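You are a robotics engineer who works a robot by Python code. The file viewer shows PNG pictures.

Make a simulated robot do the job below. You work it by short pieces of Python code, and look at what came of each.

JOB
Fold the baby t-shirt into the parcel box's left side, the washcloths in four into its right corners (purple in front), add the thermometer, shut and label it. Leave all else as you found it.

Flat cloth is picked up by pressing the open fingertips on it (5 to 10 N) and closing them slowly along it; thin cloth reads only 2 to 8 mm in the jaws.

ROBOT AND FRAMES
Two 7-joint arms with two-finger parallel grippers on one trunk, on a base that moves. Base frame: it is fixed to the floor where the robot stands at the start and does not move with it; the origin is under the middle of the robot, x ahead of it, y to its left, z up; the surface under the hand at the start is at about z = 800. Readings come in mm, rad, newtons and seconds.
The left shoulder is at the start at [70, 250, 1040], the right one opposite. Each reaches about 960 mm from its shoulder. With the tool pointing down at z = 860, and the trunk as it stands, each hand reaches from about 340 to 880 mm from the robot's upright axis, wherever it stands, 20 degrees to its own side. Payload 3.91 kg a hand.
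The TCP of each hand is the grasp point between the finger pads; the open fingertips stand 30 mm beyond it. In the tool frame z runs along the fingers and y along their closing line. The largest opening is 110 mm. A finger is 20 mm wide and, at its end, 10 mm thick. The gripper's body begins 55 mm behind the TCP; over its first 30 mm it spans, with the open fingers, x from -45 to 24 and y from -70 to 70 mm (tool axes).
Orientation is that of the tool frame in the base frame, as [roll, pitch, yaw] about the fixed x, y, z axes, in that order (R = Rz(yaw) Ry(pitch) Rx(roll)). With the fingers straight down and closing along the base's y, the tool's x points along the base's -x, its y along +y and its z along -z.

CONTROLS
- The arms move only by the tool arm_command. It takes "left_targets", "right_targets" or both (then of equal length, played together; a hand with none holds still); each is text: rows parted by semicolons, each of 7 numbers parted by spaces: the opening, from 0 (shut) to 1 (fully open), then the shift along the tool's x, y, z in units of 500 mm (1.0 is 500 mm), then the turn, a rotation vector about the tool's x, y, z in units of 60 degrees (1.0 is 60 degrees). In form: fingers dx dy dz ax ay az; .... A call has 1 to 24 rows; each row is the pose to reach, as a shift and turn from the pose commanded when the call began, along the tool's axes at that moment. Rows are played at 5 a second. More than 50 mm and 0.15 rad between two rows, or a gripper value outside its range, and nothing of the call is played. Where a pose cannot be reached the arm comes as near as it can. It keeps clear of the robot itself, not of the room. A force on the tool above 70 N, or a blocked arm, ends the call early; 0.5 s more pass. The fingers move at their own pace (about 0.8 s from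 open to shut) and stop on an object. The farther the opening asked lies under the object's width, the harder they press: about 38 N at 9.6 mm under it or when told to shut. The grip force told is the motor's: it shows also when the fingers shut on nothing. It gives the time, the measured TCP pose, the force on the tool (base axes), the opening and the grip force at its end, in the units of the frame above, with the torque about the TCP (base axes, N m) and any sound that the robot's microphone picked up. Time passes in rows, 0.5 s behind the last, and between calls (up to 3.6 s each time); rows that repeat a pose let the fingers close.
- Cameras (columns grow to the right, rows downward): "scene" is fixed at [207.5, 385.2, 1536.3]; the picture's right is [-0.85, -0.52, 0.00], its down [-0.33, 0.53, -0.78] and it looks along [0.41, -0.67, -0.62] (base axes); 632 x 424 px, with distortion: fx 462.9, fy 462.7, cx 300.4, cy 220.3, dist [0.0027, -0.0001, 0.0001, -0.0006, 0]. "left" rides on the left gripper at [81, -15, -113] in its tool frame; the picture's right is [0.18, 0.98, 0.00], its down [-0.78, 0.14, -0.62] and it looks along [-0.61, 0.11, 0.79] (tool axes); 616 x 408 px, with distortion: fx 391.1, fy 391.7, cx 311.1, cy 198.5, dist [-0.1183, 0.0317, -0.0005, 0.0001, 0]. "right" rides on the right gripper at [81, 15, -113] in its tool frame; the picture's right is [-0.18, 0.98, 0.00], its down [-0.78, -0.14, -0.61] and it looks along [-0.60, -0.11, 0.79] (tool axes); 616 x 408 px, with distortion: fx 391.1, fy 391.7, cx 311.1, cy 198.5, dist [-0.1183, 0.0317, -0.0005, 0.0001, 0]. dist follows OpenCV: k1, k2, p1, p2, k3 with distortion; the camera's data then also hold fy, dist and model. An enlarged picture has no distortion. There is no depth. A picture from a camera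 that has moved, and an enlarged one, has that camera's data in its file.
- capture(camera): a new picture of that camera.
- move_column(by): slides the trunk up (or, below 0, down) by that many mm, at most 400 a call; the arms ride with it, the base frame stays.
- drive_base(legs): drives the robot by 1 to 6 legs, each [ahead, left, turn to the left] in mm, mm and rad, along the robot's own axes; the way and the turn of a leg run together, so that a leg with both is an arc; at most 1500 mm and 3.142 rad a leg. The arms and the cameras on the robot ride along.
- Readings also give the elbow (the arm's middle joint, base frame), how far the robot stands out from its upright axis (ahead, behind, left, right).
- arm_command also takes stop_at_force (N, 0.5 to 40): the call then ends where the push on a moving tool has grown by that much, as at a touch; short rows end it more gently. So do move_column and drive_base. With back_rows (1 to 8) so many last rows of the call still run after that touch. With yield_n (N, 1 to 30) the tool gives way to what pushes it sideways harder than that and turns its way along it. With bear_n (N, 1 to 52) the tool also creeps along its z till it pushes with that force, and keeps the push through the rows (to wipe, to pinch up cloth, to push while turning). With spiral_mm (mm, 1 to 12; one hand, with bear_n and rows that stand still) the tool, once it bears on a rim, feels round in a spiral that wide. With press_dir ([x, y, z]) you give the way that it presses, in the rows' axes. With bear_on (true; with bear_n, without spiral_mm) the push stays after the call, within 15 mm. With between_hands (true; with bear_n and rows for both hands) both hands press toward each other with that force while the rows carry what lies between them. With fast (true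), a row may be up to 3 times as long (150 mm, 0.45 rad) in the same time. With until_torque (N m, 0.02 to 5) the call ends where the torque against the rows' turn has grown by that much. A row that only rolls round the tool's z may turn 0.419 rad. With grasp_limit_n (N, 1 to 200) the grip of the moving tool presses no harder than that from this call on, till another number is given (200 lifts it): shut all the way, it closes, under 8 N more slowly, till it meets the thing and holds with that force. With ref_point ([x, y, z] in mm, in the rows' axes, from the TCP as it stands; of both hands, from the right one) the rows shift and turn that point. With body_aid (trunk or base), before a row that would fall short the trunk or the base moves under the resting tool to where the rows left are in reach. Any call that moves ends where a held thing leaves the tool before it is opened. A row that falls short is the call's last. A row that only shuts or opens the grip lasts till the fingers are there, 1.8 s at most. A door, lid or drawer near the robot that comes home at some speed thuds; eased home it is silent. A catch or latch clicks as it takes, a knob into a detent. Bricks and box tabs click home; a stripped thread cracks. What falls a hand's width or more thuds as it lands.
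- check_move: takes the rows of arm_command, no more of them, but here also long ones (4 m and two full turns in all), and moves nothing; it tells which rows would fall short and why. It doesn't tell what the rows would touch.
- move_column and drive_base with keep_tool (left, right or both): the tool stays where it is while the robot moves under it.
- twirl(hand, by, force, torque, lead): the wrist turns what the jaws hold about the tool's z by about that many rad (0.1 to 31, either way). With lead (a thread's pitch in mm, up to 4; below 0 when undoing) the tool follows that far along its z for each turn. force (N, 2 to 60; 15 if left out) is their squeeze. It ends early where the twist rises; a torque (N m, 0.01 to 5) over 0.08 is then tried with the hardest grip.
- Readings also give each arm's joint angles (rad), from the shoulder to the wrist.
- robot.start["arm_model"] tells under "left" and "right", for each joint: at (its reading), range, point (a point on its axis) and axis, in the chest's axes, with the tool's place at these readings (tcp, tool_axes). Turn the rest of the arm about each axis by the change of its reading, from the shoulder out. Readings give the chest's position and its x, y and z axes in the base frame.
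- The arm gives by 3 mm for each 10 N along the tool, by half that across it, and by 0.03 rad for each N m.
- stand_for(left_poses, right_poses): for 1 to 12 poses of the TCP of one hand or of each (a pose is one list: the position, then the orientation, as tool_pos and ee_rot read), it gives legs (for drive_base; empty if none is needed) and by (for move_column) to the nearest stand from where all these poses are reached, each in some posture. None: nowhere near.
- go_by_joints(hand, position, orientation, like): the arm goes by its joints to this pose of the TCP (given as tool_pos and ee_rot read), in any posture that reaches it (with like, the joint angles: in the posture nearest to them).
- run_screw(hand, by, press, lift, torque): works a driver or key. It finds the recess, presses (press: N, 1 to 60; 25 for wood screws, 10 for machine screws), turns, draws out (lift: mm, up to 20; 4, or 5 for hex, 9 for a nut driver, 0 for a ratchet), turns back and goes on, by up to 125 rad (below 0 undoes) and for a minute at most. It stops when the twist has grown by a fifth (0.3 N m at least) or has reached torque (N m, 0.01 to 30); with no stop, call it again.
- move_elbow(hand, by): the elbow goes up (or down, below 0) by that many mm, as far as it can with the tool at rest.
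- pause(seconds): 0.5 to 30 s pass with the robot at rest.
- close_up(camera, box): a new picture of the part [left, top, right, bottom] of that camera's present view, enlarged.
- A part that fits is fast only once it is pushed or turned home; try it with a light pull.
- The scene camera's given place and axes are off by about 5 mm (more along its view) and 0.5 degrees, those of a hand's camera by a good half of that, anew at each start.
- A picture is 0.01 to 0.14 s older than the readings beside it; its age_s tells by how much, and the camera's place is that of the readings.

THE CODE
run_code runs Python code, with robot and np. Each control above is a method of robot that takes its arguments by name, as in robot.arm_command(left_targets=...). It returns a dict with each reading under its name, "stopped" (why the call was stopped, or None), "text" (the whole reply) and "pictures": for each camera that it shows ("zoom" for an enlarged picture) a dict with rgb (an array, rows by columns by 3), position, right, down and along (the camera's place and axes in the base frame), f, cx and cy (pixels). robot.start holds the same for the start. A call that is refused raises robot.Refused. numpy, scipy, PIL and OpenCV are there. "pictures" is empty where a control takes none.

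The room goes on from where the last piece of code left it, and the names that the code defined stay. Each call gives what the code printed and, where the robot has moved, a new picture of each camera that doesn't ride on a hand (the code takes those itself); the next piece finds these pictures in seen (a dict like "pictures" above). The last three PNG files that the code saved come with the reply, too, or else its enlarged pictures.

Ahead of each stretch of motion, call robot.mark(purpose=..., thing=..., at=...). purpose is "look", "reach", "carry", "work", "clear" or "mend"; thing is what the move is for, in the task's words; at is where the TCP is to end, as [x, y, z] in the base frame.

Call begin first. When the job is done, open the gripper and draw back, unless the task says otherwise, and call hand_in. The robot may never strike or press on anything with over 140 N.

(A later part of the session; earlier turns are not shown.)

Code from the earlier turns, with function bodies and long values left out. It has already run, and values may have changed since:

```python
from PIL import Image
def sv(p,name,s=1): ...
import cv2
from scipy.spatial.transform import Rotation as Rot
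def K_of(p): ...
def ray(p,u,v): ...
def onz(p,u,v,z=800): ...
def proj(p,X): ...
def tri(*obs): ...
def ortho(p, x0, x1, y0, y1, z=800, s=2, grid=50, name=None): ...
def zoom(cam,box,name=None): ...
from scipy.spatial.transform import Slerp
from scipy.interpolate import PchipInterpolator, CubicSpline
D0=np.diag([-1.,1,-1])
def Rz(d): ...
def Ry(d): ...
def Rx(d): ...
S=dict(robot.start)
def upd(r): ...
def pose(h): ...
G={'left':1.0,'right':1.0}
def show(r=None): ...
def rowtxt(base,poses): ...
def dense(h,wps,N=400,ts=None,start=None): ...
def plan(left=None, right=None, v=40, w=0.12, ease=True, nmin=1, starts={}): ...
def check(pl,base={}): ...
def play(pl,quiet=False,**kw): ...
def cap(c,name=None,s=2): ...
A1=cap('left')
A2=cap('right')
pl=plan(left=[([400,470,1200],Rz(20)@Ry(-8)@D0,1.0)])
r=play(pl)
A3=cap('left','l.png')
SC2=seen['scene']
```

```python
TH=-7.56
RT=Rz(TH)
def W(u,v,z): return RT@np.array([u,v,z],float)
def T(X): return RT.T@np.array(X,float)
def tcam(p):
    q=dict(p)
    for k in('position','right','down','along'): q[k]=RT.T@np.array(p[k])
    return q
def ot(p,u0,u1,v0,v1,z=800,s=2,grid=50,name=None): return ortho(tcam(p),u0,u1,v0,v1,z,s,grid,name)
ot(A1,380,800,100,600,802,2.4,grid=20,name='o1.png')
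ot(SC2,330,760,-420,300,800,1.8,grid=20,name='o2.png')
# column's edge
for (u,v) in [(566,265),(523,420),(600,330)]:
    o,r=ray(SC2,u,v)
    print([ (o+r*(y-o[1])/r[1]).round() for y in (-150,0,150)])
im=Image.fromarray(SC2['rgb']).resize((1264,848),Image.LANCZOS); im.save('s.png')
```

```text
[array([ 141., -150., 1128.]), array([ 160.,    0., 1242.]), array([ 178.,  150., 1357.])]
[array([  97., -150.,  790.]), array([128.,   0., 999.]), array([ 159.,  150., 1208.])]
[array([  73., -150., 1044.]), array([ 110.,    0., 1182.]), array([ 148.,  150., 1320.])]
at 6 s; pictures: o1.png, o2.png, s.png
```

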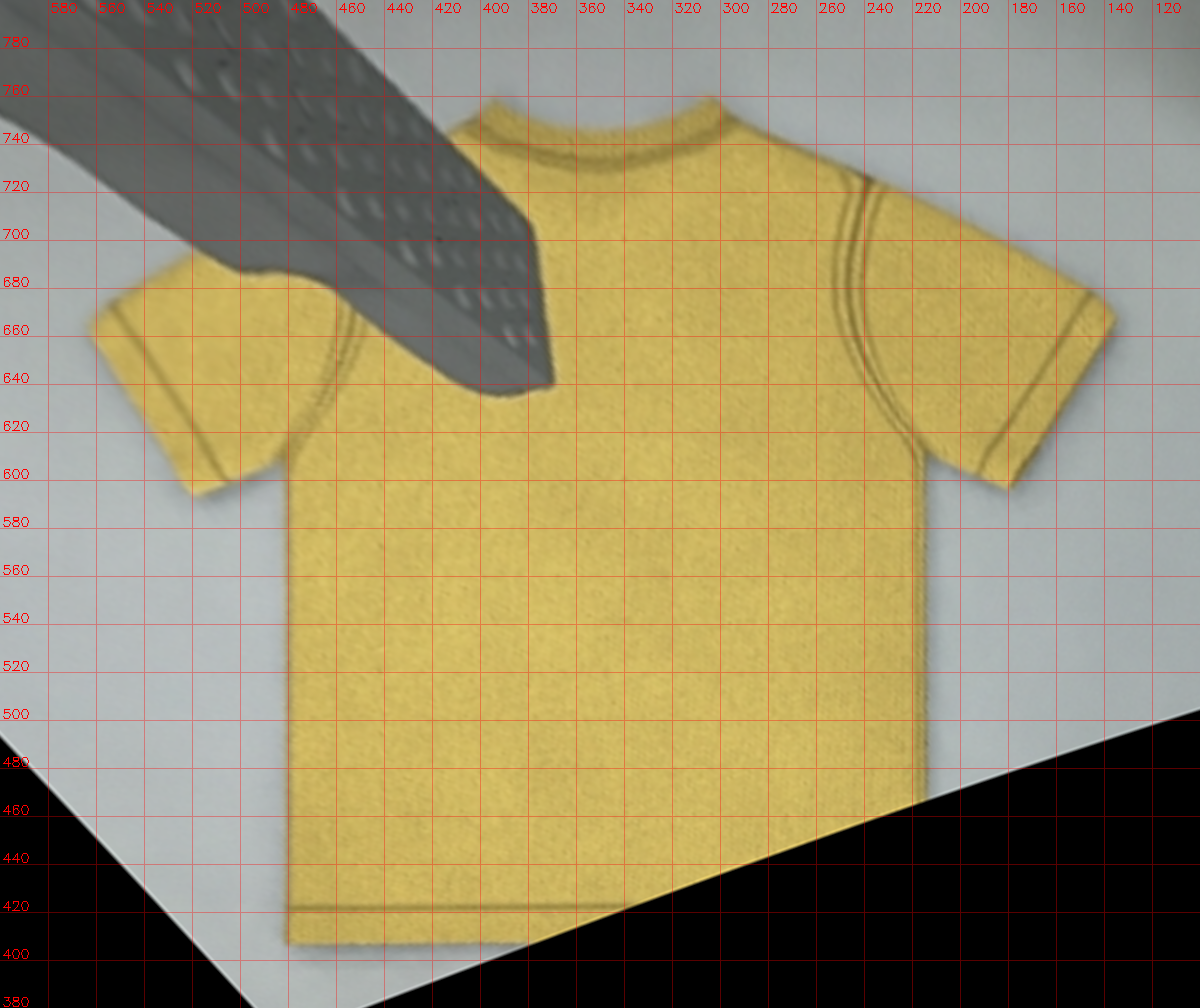

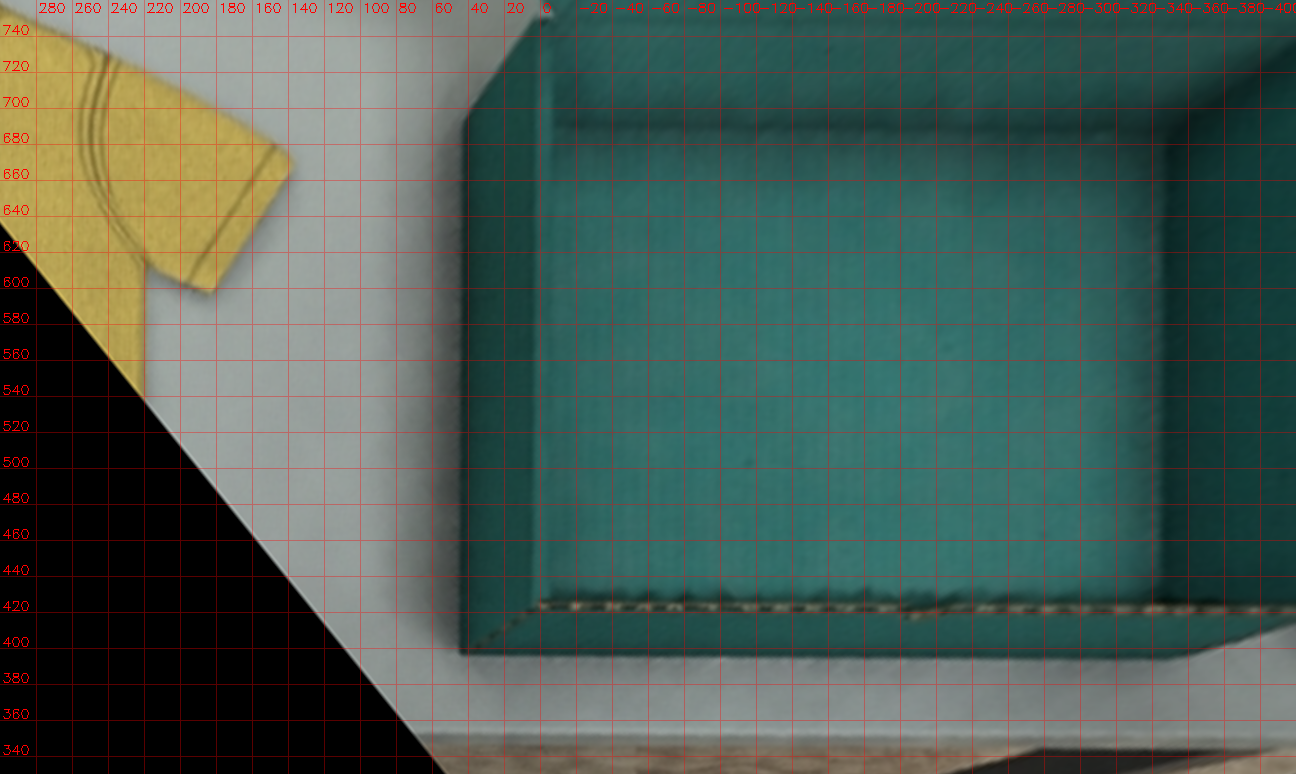

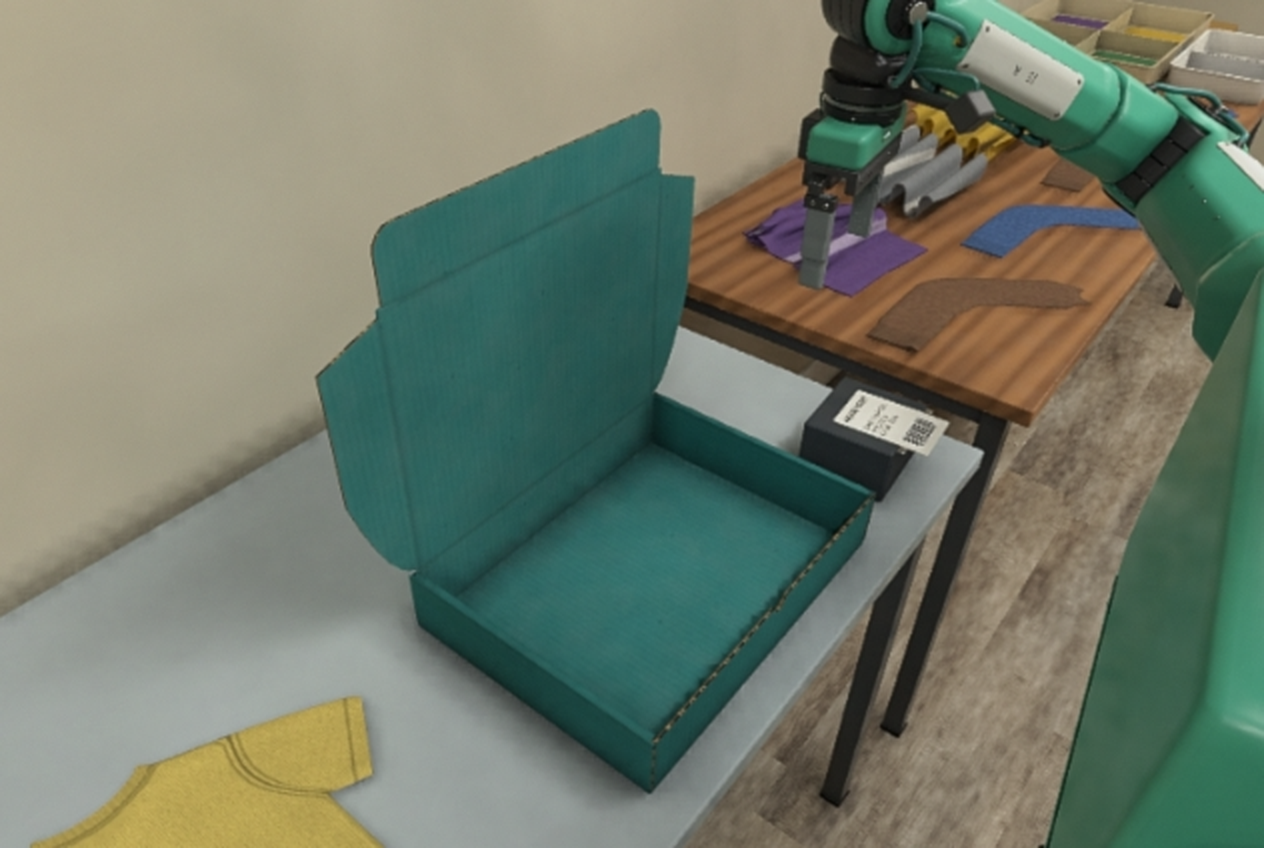

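```python
def onplane(p,u,v,ax,val):
    o,r=ray(tcam(p),u,v); return o+r*(val-o[ax])/r[ax]
h=lambda a,b:((a+.5)/2-.5,(b+.5)/2-.5)
print('front-left bottom',onplane(SC2,*h(650,792),2,800))
print('front-left top',onplane(SC2,*h(654,742),1,44.5))
print('back-left bottom',onplane(SC2,*h(418,624),2,800))
print('back-left top',onplane(SC2,*h(410,576),1,43))
print('front-right bottom',onplane(SC2,*h(863,543),2,800))
print('front-right top',onplane(SC2,*h(872,498),0,394))
print('back-right in bottom',onplane(SC2,*h(651,443),2,803))
print('back-right top in',onplane(SC2,*h(657,393),0,690))
for vv in (28,34): print('hinge-left',onplane(SC2,*h(416,571),1,vv),'crease TL',onplane(SC2,*h(381,308),1,vv),'flap top L',onplane(SC2,*h(378,228),1,vv))
print('crease TR',onplane(SC2,*h(660,171),1,-326),'flap top R',onplane(SC2,*h(657,112),1,-326))
o,r=ray(tcam(SC2),*h(317,376)); print([ (o+r*t).round() for t in (780,800,820,840,860,880)])
o,r=ray(tcam(SC2),*h(694,177)); print([ (o+r*t).round() for t in (1060,1080,1100,1120,1140,1160)])
sv(A1,'l.png',2); sv(A2,'r.png',2)
```

```text
front-left bottom [397.1  43.2 800. ]
front-left top [395.3  44.5 877.9]
back-left bottom [692.9  42.4 800. ]
back-left top [690.5  43.  873.1]
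front-right bottom [ 392.7 -350.7  800. ]
front-right top [ 394.  -347.7  869.3]
back-right in bottom [ 682.4 -342.3  803. ]
back-right top in [ 690.  -361.4  866.8]
hinge-left [700.7  28.  861. ] crease TL [ 684.7   28.  1167.2] flap top L [ 671.9   28.  1238.5]
hinge-left [692.1  34.  871.7] crease TL [ 676.3   34.  1173. ] flap top L [ 663.8   34.  1243.2]
crease TR [ 674.2 -326.  1168.1] flap top R [ 680.6 -326.  1225.8]
[array([ 719.,   75., 1113.]), array([ 734.,   67., 1103.]), array([ 748.,   58., 1092.]), array([ 762.,   50., 1081.]), array([ 777.,   41., 1070.]), array([ 791.,   33., 1059.])]
[array([ 689., -412., 1130.]), array([ 699., -427., 1123.]), array([ 709., -443., 1115.]), array([ 719., -458., 1107.]), array([ 729., -474., 1100.]), array([ 739., -489., 1092.])]
at 6 s; pictures: l.png, r.png
```

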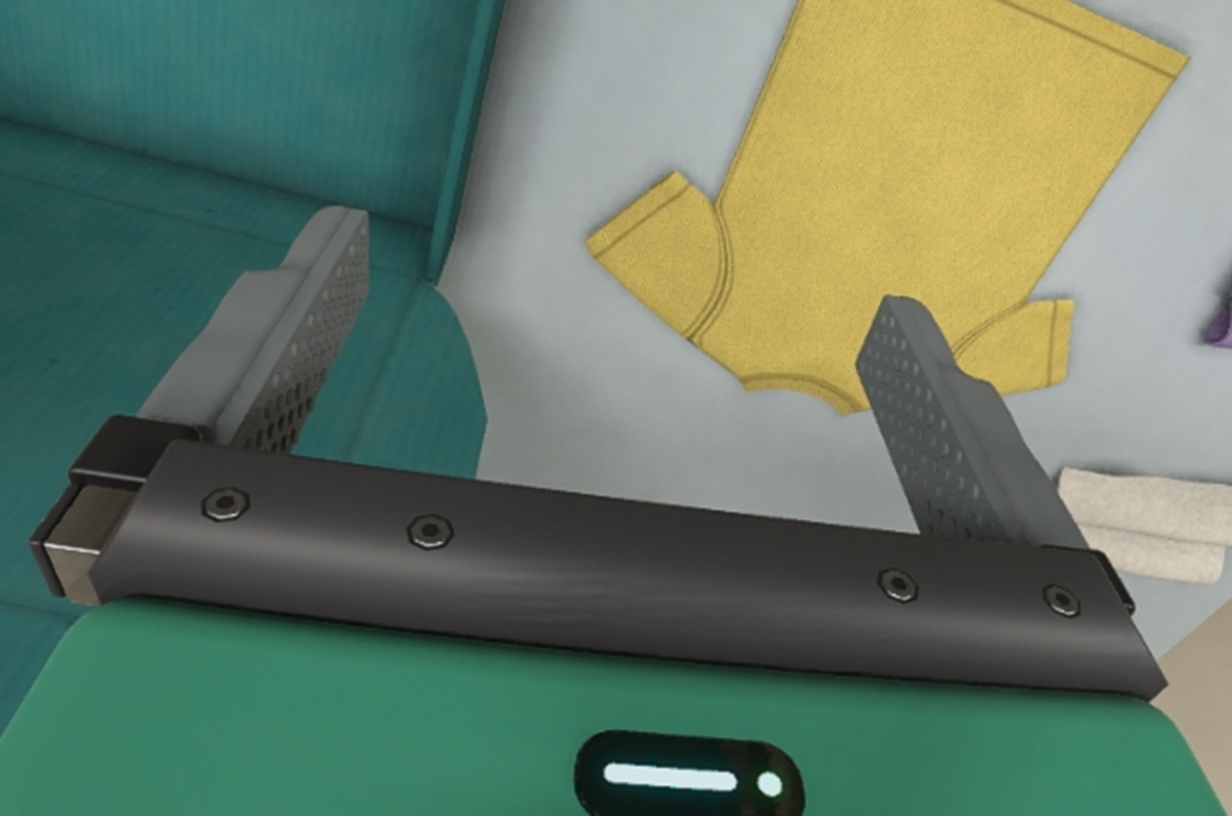

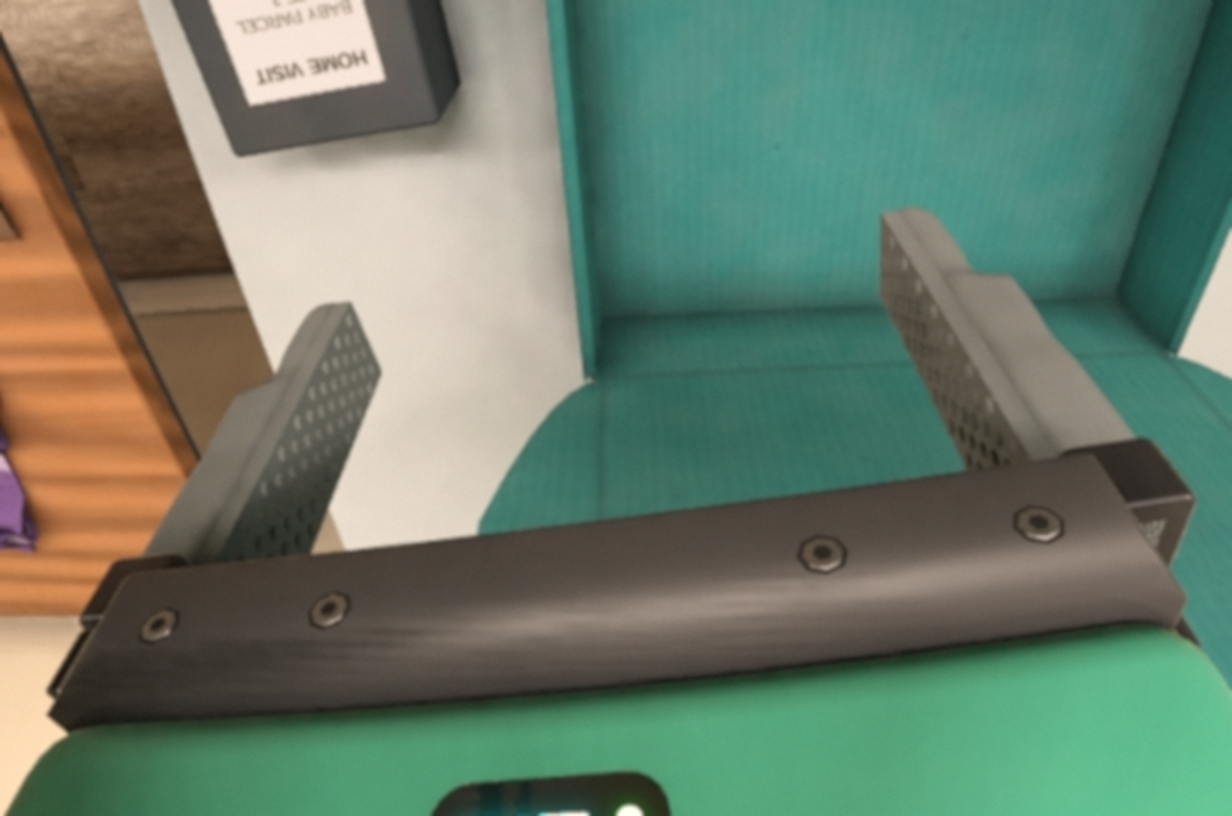

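```python
def drive_to(u,v,hd=0,**kw):
    x,y,th=S['robot x, y, heading']
    tgt=W(u,v,0)[:2]; dth=np.radians(TH+hd)-th
    d=tgt-np.array([x,y]); a=-(th+dth/2)
    l=np.array([[np.cos(a),-np.sin(a)],[np.sin(a),np.cos(a)]])@d/np.sinc(dth/2/np.pi)
    r=upd(robot.drive_base(legs=[[float(l[0]),float(l[1]),float(dth)]],**kw)); show(r)
    x,y,th=S['robot x, y, heading']; print('base (table axes)',T([x,y,0]),np.degrees(th)-TH)
    return r
def mark(p,t,X): robot.mark(purpose=p,thing=t,at=[round(float(a),1) for a in X])
mark('reach','baby t-shirt',W(645,525,830))
r=drive_to(45,260)
B1=cap('left','l.png');B2=cap('right','r.png')
```

```text
t 8.5 stopped: None
  left [535.2, 662.1, 1199.9] [-3.138, 0.14, -2.93] F [0.0, 0.6, -1.0] w 109.9 g 0.0 q [1.801, 1.562, -1.283, 2.149, 1.749, -1.915, 0.951] el [254.9, 883.6, 1230.4]
  right [455.3, -188.4, 1172.3] [3.141, -0.001, 3.004] F [0.3, -0.1, -0.6] w 110.0 g 0.1 q [1.33, 1.274, -0.862, 2.131, -1.365, 2.009, -2.264] el [194.0, -399.8, 1200.4]
base (table axes) [ 46.3 258.1   0. ] -0.11763445475303236
at 9 s; pictures: scene, l.png, r.png
```

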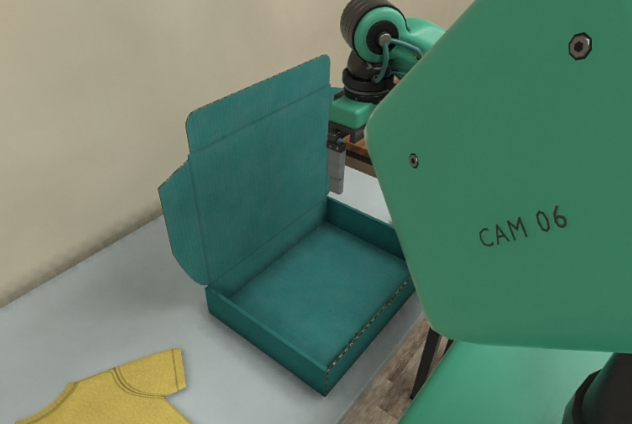

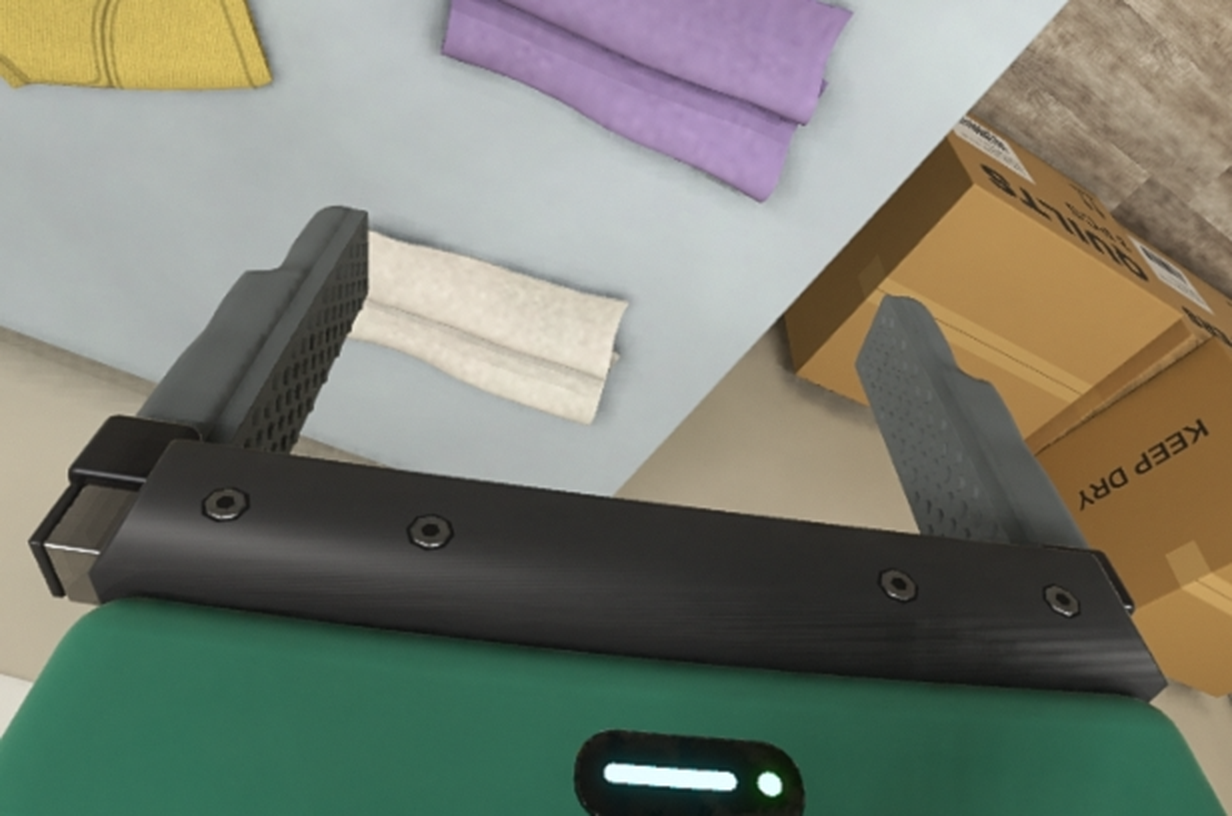

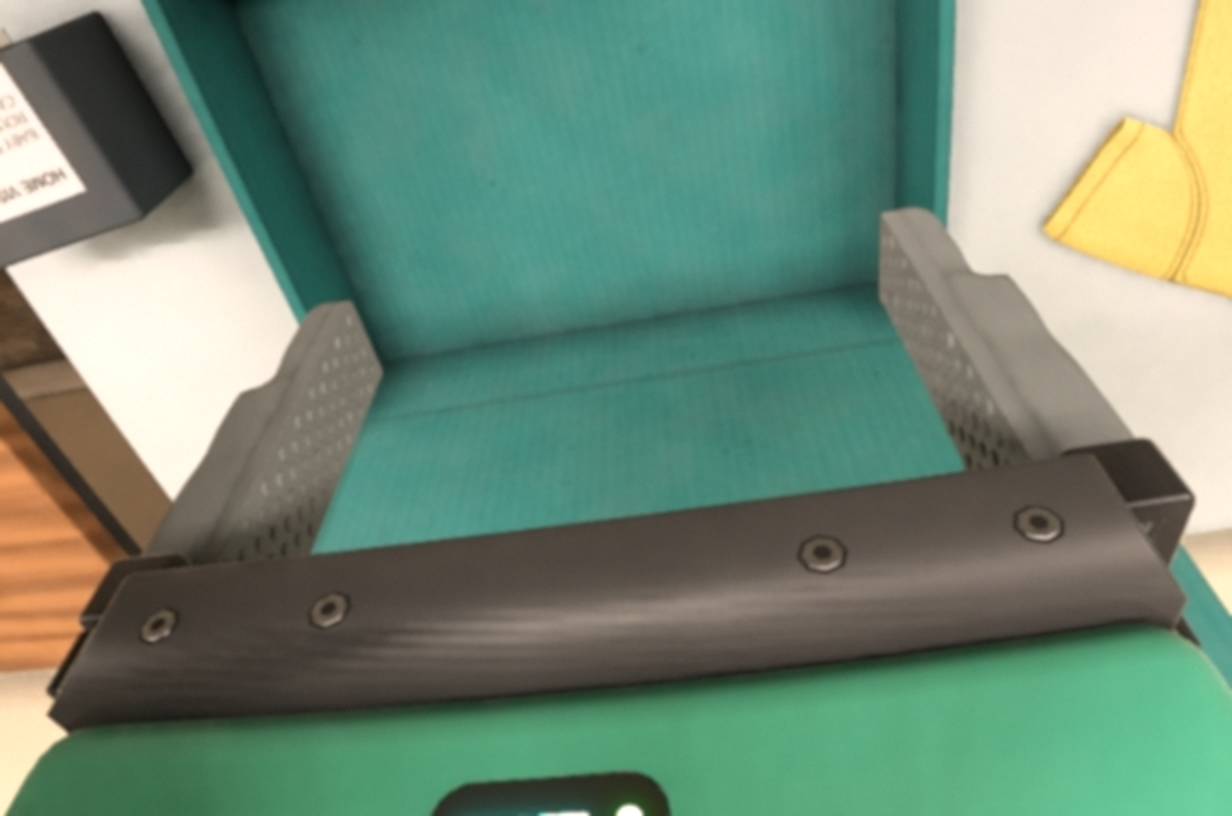

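```python
ZW2=zoom('left',[170,105,330,220],'z1.png')
ZP2=zoom('left',[210,0,440,110],'z2.png')
ot(B1,460,950,480,1000,812,2.2,grid=20,name='o1.png')
```

```text
at 9 s; pictures: z1.png, z2.png, o1.png
```

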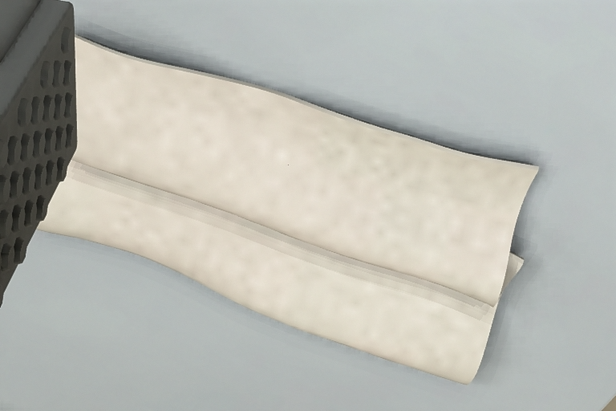

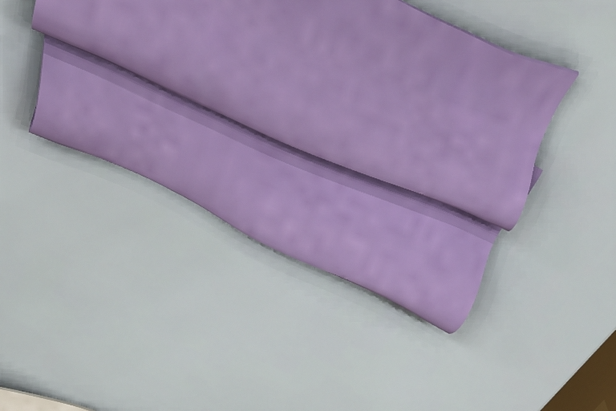

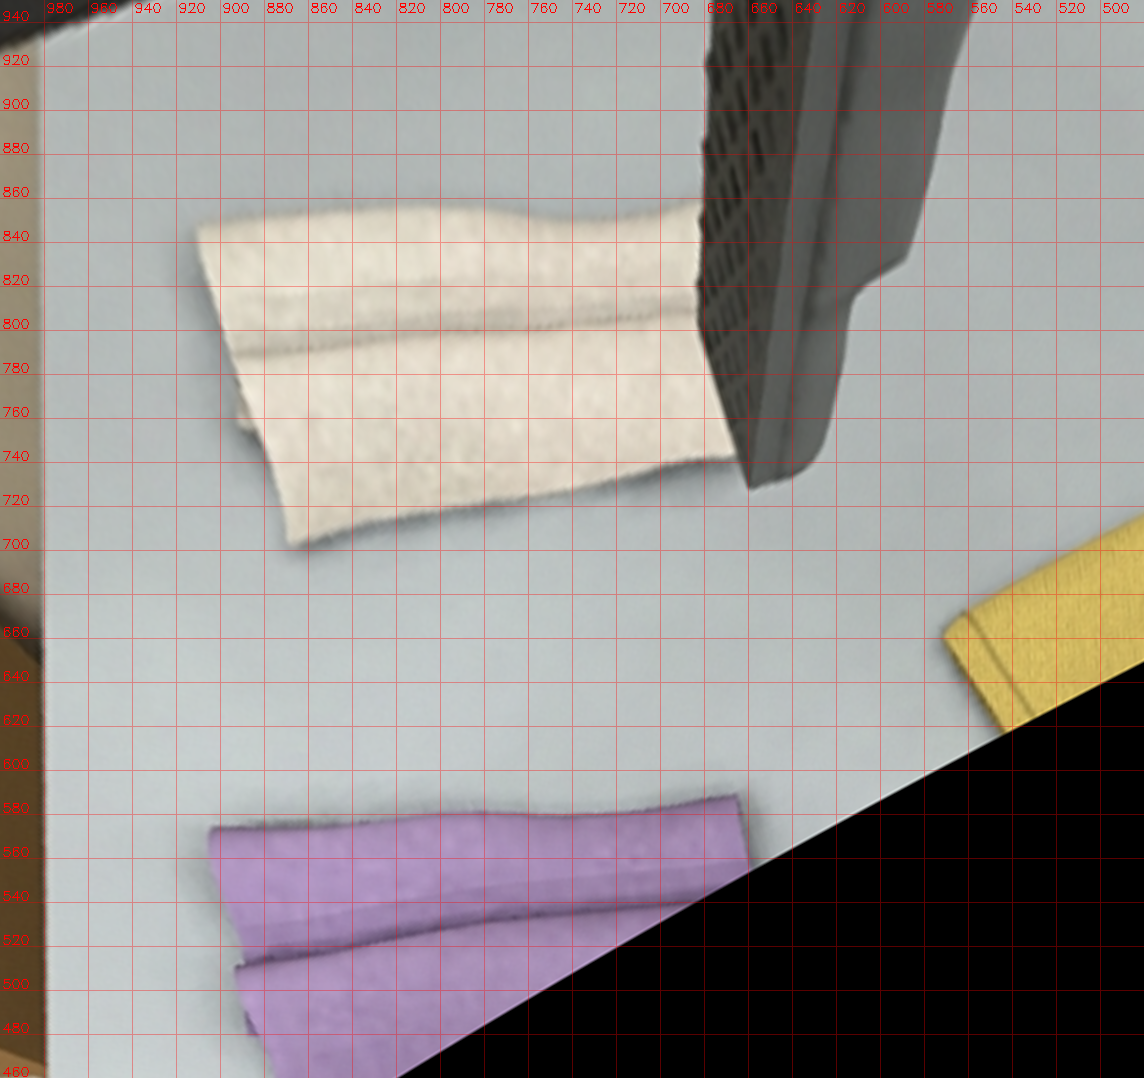

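```python
def O(yaw=0,a=0,b=0): return RT@Rz(yaw)@Rx(a)@Ry(b)@D0
def tp(u,v,z,yaw=0,a=0,b=0,w=None):
    R=O(yaw,a,b); return (W(u,v,z)-30*R[:,2],R,None if w is None else w/110)
def tip(h):
    p,R=pose(h); return T(p+30*R[:,2])
def arc(p0,p1,hh,yaw0,yaw1,a1,b1=0,n=6,a0=0,b0=0):
    out=[]
    for i in range(1,n+1):
        f=i/n; s=(1-np.cos(np.pi*f))/2; s=0.6*s+0.4*f
        p=np.array(p0,float)*(1-s)+np.array(p1,float)*s; p[2]+=hh*np.sin(np.pi*f)
        k=max(0,(f-0.15)/0.85)
        out.append(tp(*p,yaw0+(yaw1-yaw0)*s,a0+(a1-a0)*k,b0+(b1-b0)*k,0))
    return out
n=np.array([-0.535,0.845]); cu=np.array([646,552.])
Lp=cu-n*23; Li=cu-n*39
Lw=[tp(600,580,960,28,0,0,32),tp(*Lp,815,32,0,0,32)]
Rw=[tp(430,340,960,0,0,0,32),tp(421,458,815,0,0,0,32)]
Lf=arc([*Li,803],[Li[0],317,816],80,32,-32,25)
Rf=arc([421,442,803],[421,394,814],26,0,0,25)
pl=plan(left=Lw+Lf,right=Rw+Rf); check(pl)
pl=plan(left=Lw,right=Rw); check(pl)
```

```text
30 rows; check: every row is in reach
19 rows; check: every row is in reach
at 9 s; pictures: scene
```

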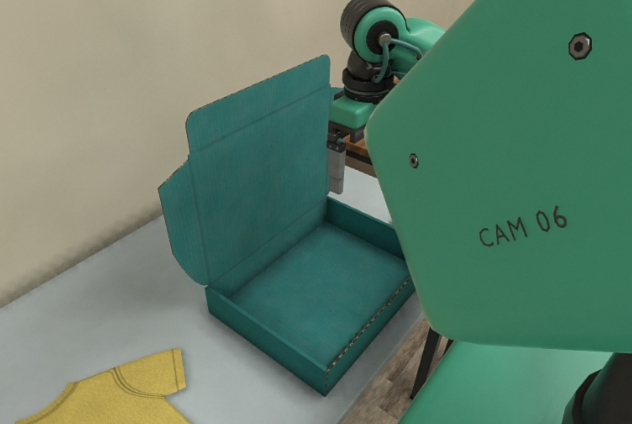

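```python
mark('reach','baby t-shirt (left cuff and hem corner)',Lw[-1][0])
r=play(pl)
print(tip('left'),tip('right'))
C1=cap('left');C2=cap('right')
def two(a,b,name,s=1.5):
    im=np.hstack([a['rgb'][::-1,::-1],b['rgb'][::-1,::-1]]); im=Image.fromarray(im); im.resize((int(im.width*s),int(im.height*s)),Image.LANCZOS).save(name)
two(C1,C2,'lr.png')
def foot(im,h,u1,v1,s,w=None,R=None):
    p,R=pose(h); w=S[h+'_width']
    for sg in(1,-1):
        c=[T(p+R@np.array([x,sg*y,30])) for x,y in((-10,w/2),(10,w/2),(10,w/2+10),(-10,w/2+10))]
        cv2.polylines(im,[np.array([[(v1-q[1])*s,(u1-q[0])*s] for q in c]).round().astype(np.int32)],True,(0,0,255),1)
    return im
def near(p,h,z=802,r=60,s=5):
    t=tip(h); u1=round(t[0]+r); v1=round(t[1]+r)
    return foot(ot(p,u1-2*r,u1,v1-2*r,v1,z,s,20),h,u1,v1,s)
Image.fromarray(np.hstack([near(C1,'left'),near(C2,'right')])).save('n.png')
```

```text
t 13.5 stopped: None
  left [720.8, 441.1, 844.0] [3.141, 0.002, -2.718] F [0.0, -0.1, 0.3] w 32.1 g 0.1 q [1.271, 0.801, -1.614, 1.59, 1.346, -1.318, 1.381] el [495.1, 718.8, 1132.1]
  right [473.7, 398.8, 847.0] [3.141, 0.002, 3.01] F [-0.1, -0.5, 0.5] w 31.7 g 0.0 q [1.25, -0.18, -1.775, 1.587, -1.899, 1.438, -1.325] el [488.7, 33.8, 1094.2]
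  >> ["left joints allow a turn about the tool's z of: [4.363, -1.571]", "right joints allow a turn about the tool's z of: [4.363, -1.571]"]
[656.5 532.1 814. ] [417.2 457.7 817. ]
at 14 s; pictures: scene, lr.png, n.png
```

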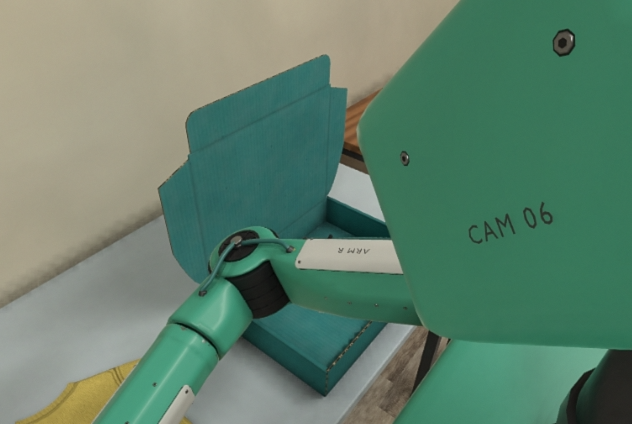

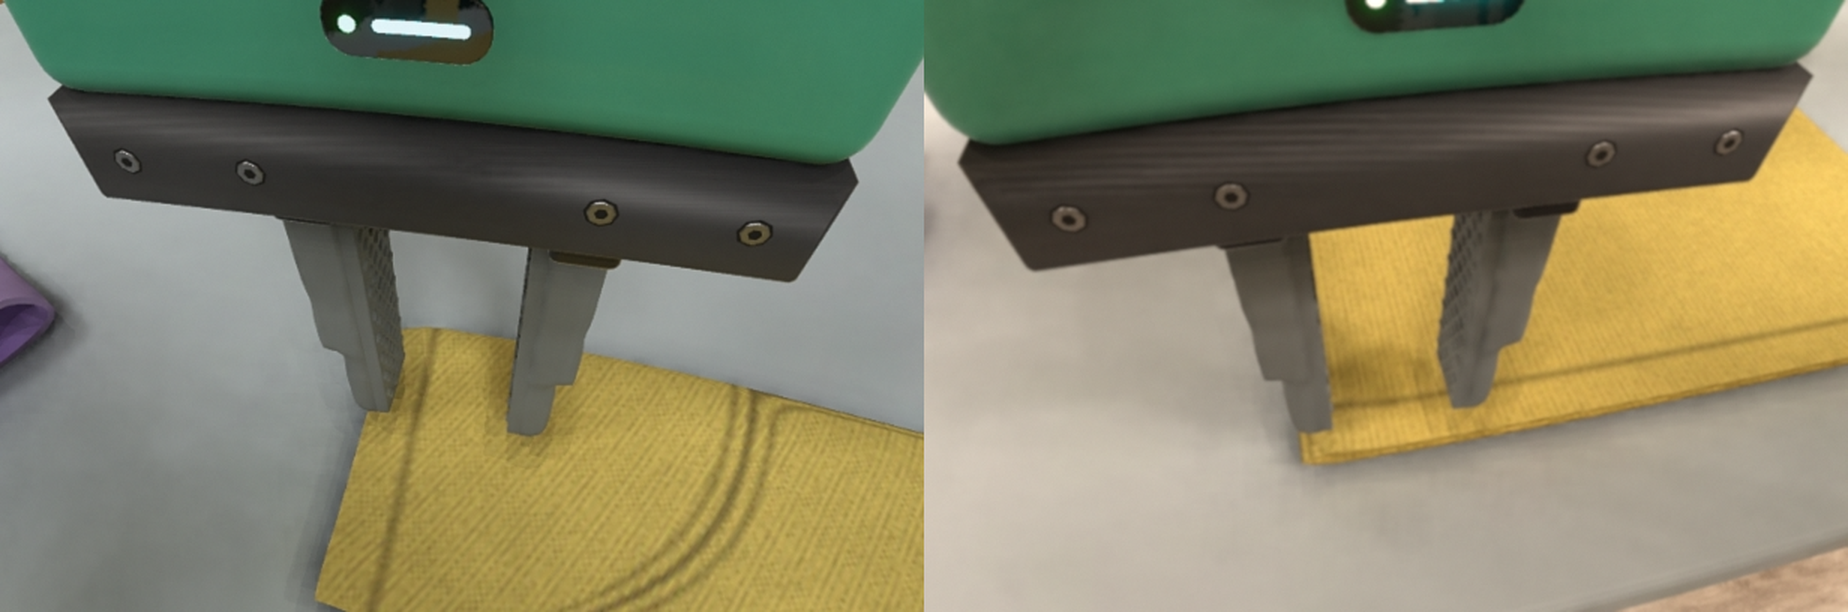

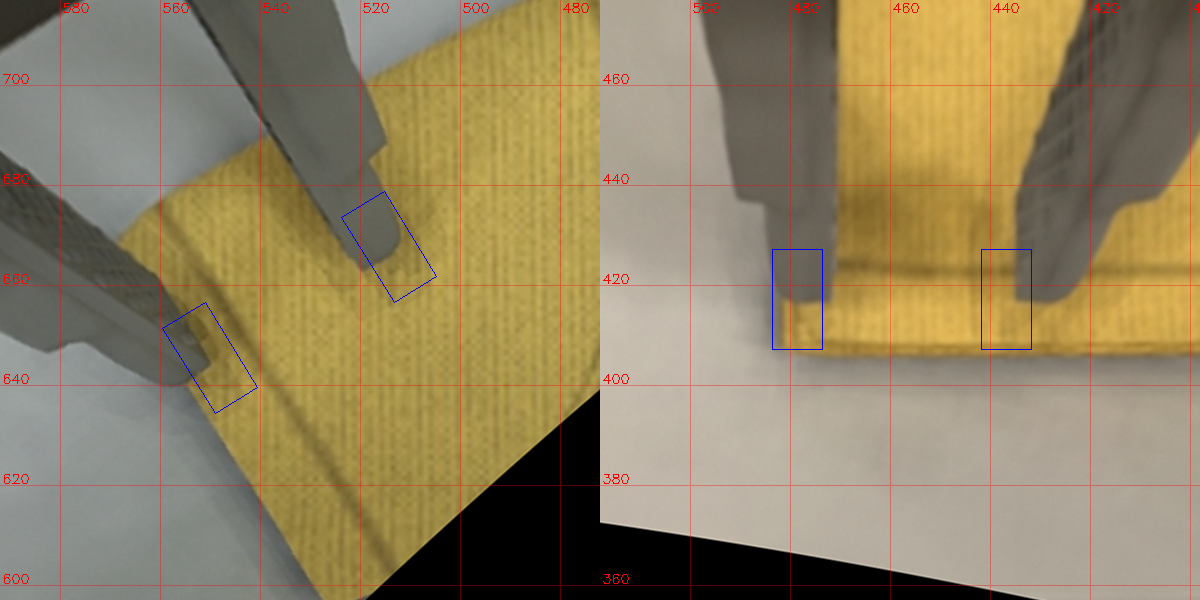

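```python
def hold(h,n,w=None,d=(0,0,0)):
    p,R=pose(h); g=G[h] if w is None else w/110
    return [(p+RT@np.array(d,float),R,g)]*n
def press(d,n=5,f=7):
    pl={}
    for h,x in d.items():
        p,R=pose(h); x=np.array(x,float)
        pl[h]=[(p+RT@x*k,R,G[h]) for k in [0.6,1]+[1]*n]
    r=play(pl,bear_n=f); print([tip(h) for h in d]); return r
def shut(d,n=8,f=7,tail=2,**kw):
    pl={}
    for h,x in d.items():
        p,R=pose(h); x=np.array([*x,0],float)
        pl[h]=[(p+RT@x*k,R,G[h]*(1-k)) for k in list(np.arange(1,n+1)/n)+[1]*tail]
    r=play(pl,bear_n=f,**kw); print([tip(h) for h in d]); return r
r=press({'left':[2,-1,-8],'right':[4,0,-11]})
```

```text
t 15.3 stopped: None
  left [724.0, 440.2, 832.3] [3.139, 0.002, -2.718] F [-1.2, 0.4, 6.2] w 32.2 g 0.0 q [1.253, 0.785, -1.616, 1.562, 1.335, -1.306, 1.372] el [498.1, 715.0, 1125.8]
  right [478.0, 398.3, 832.3] [3.141, 0.0, 3.008] F [-0.9, 0.2, 6.6] w 31.7 g 0.0 q [1.234, -0.182, -1.792, 1.552, -1.908, 1.415, -1.347] el [489.7, 31.8, 1088.2]
  >> ["left joints allow a turn about the tool's z of: [4.363, -1.571]", "right joints allow a turn about the tool's z of: [4.363, -1.571]"]
[array([659.8, 531.7, 802.3]), array([421.4, 457.7, 802.3])]
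at 15 s; pictures: scene
```

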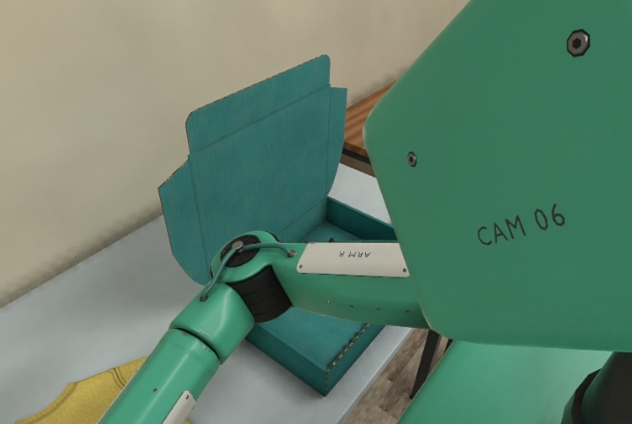

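```python
r=shut({'left':-n*14,'right':[0,-14]})
C1=cap('left');C2=cap('right'); two(C1,C2,'lr.png')
def zz(name='zz.png',box=[220,70,440,215],cams=('left','right')):
    ims=[]
    for c in cams:
        b=box if c=='left' else [616-box[2]+6,box[1],616-box[0]+6,box[3]]
        ims.append(zoom(c,b)['rgb'][::-1,::-1])
    hh=min(i.shape[0] for i in ims)
    Image.fromarray(np.hstack([i[:hh] for i in ims])).save(name)
zz()
```

```text
t 17.9 stopped: None
  left [727.8, 427.2, 833.8] [3.138, 0.003, -2.718] F [-0.2, 2.2, 7.0] w 5.4 g 9.0 q [1.253, 0.754, -1.609, 1.536, 1.335, -1.312, 1.379] el [503.3, 703.5, 1126.2]
  right [476.5, 384.7, 832.5] [3.137, -0.002, 3.009] F [0.2, 1.7, 7.2] w 4.5 g 7.3 q [1.237, -0.145, -1.794, 1.595, -1.911, 1.408, -1.34] el [491.1, 15.9, 1089.1]
  >> ["left joints allow a turn about the tool's z of: [4.363, -1.571]", "right joints allow a turn about the tool's z of: [4.538, -1.745]"]
[array([665.3, 519.4, 803.8]), array([421.7, 444.2, 802.5])]
at 18 s; pictures: scene, lr.png, zz.png
```

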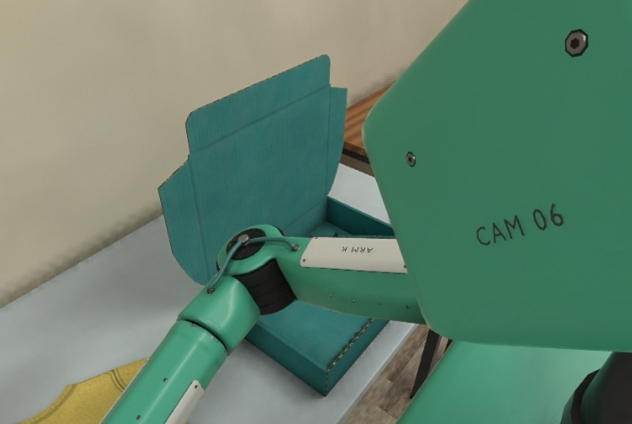

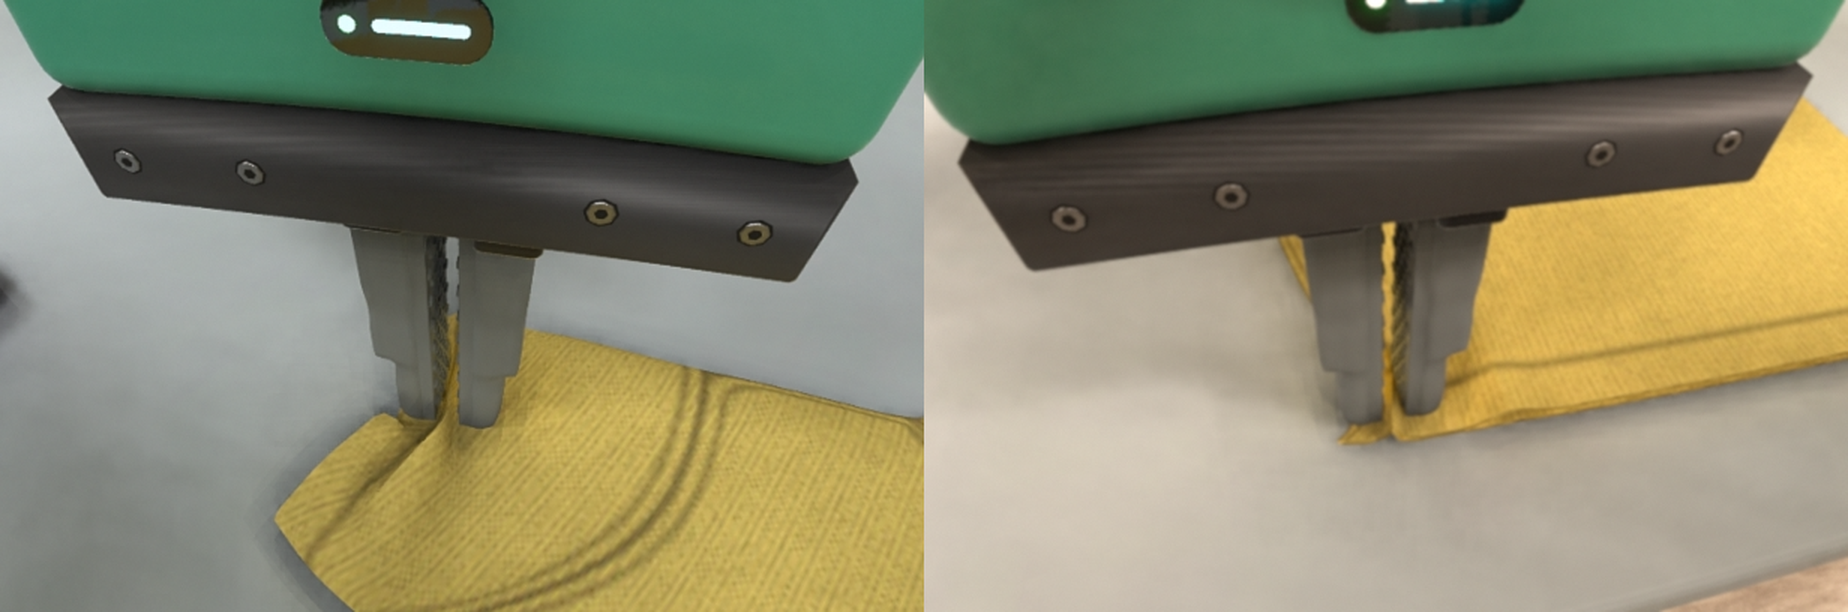

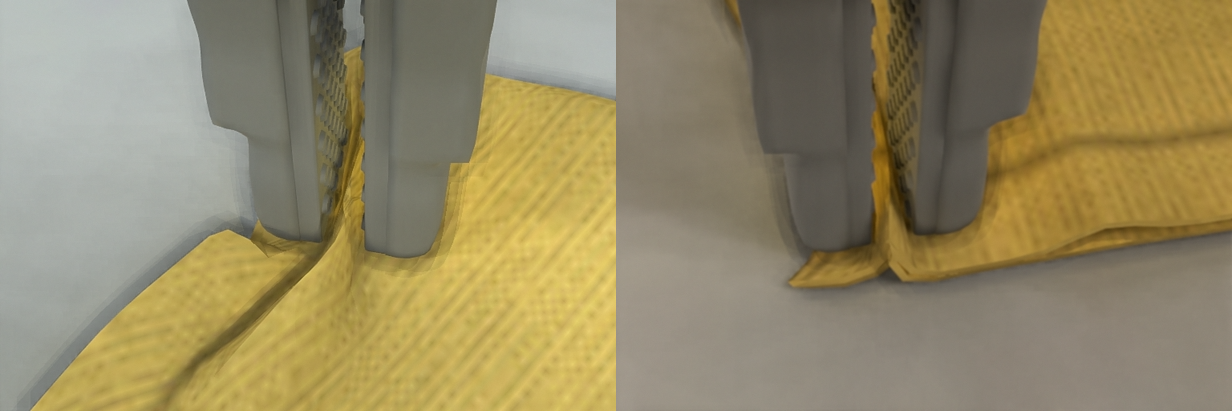

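```python
tl,tr=tip('left'),tip('right')
Lf=arc(tl,[tl[0],316,818],78,32,-32,25)
Rf=arc(tr,[421,391,815],28,0,0,25)
pl=plan(left=Lf,right=Rf,v=20,w=0.1)
mark('work','baby t-shirt (fold left side in)',Lf[-1][0])
r=play(pl); print(tip('left'),tip('right'))
C1=cap('left');C2=cap('right'); two(C1,C2,'lr.png')
Image.fromarray(np.hstack([ot(C1,380,800,200,520,808,2,20),ot(C2,380,800,200,520,808,2,20)])).save('o.png')
```

```text
t 22.2 stopped: None
  left [693.9, 216.2, 842.9] [2.714, 0.001, 2.458] F [-0.3, -0.4, -0.4] w 4.4 g 6.8 q [1.381, 0.211, -1.841, 1.457, 1.098, -1.546, 0.808] el [573.4, 500.3, 1140.5]
  right [466.9, 319.1, 839.1] [2.714, 0.005, 3.012] F [0.5, -1.2, 1.9] w 4.8 g 6.1 q [1.15, 0.225, -1.751, 1.937, -2.154, 1.059, -1.346] el [459.0, -128.0, 1057.0]
  >> ["left joints allow a turn about the tool's z of: [3.84, -2.618]", "right joints allow a turn about the tool's z of: [4.712, -3.142]"]
[666.  316.2 815.6] [421.  390.2 811.8]
at 22 s; pictures: scene, lr.png, o.png
```

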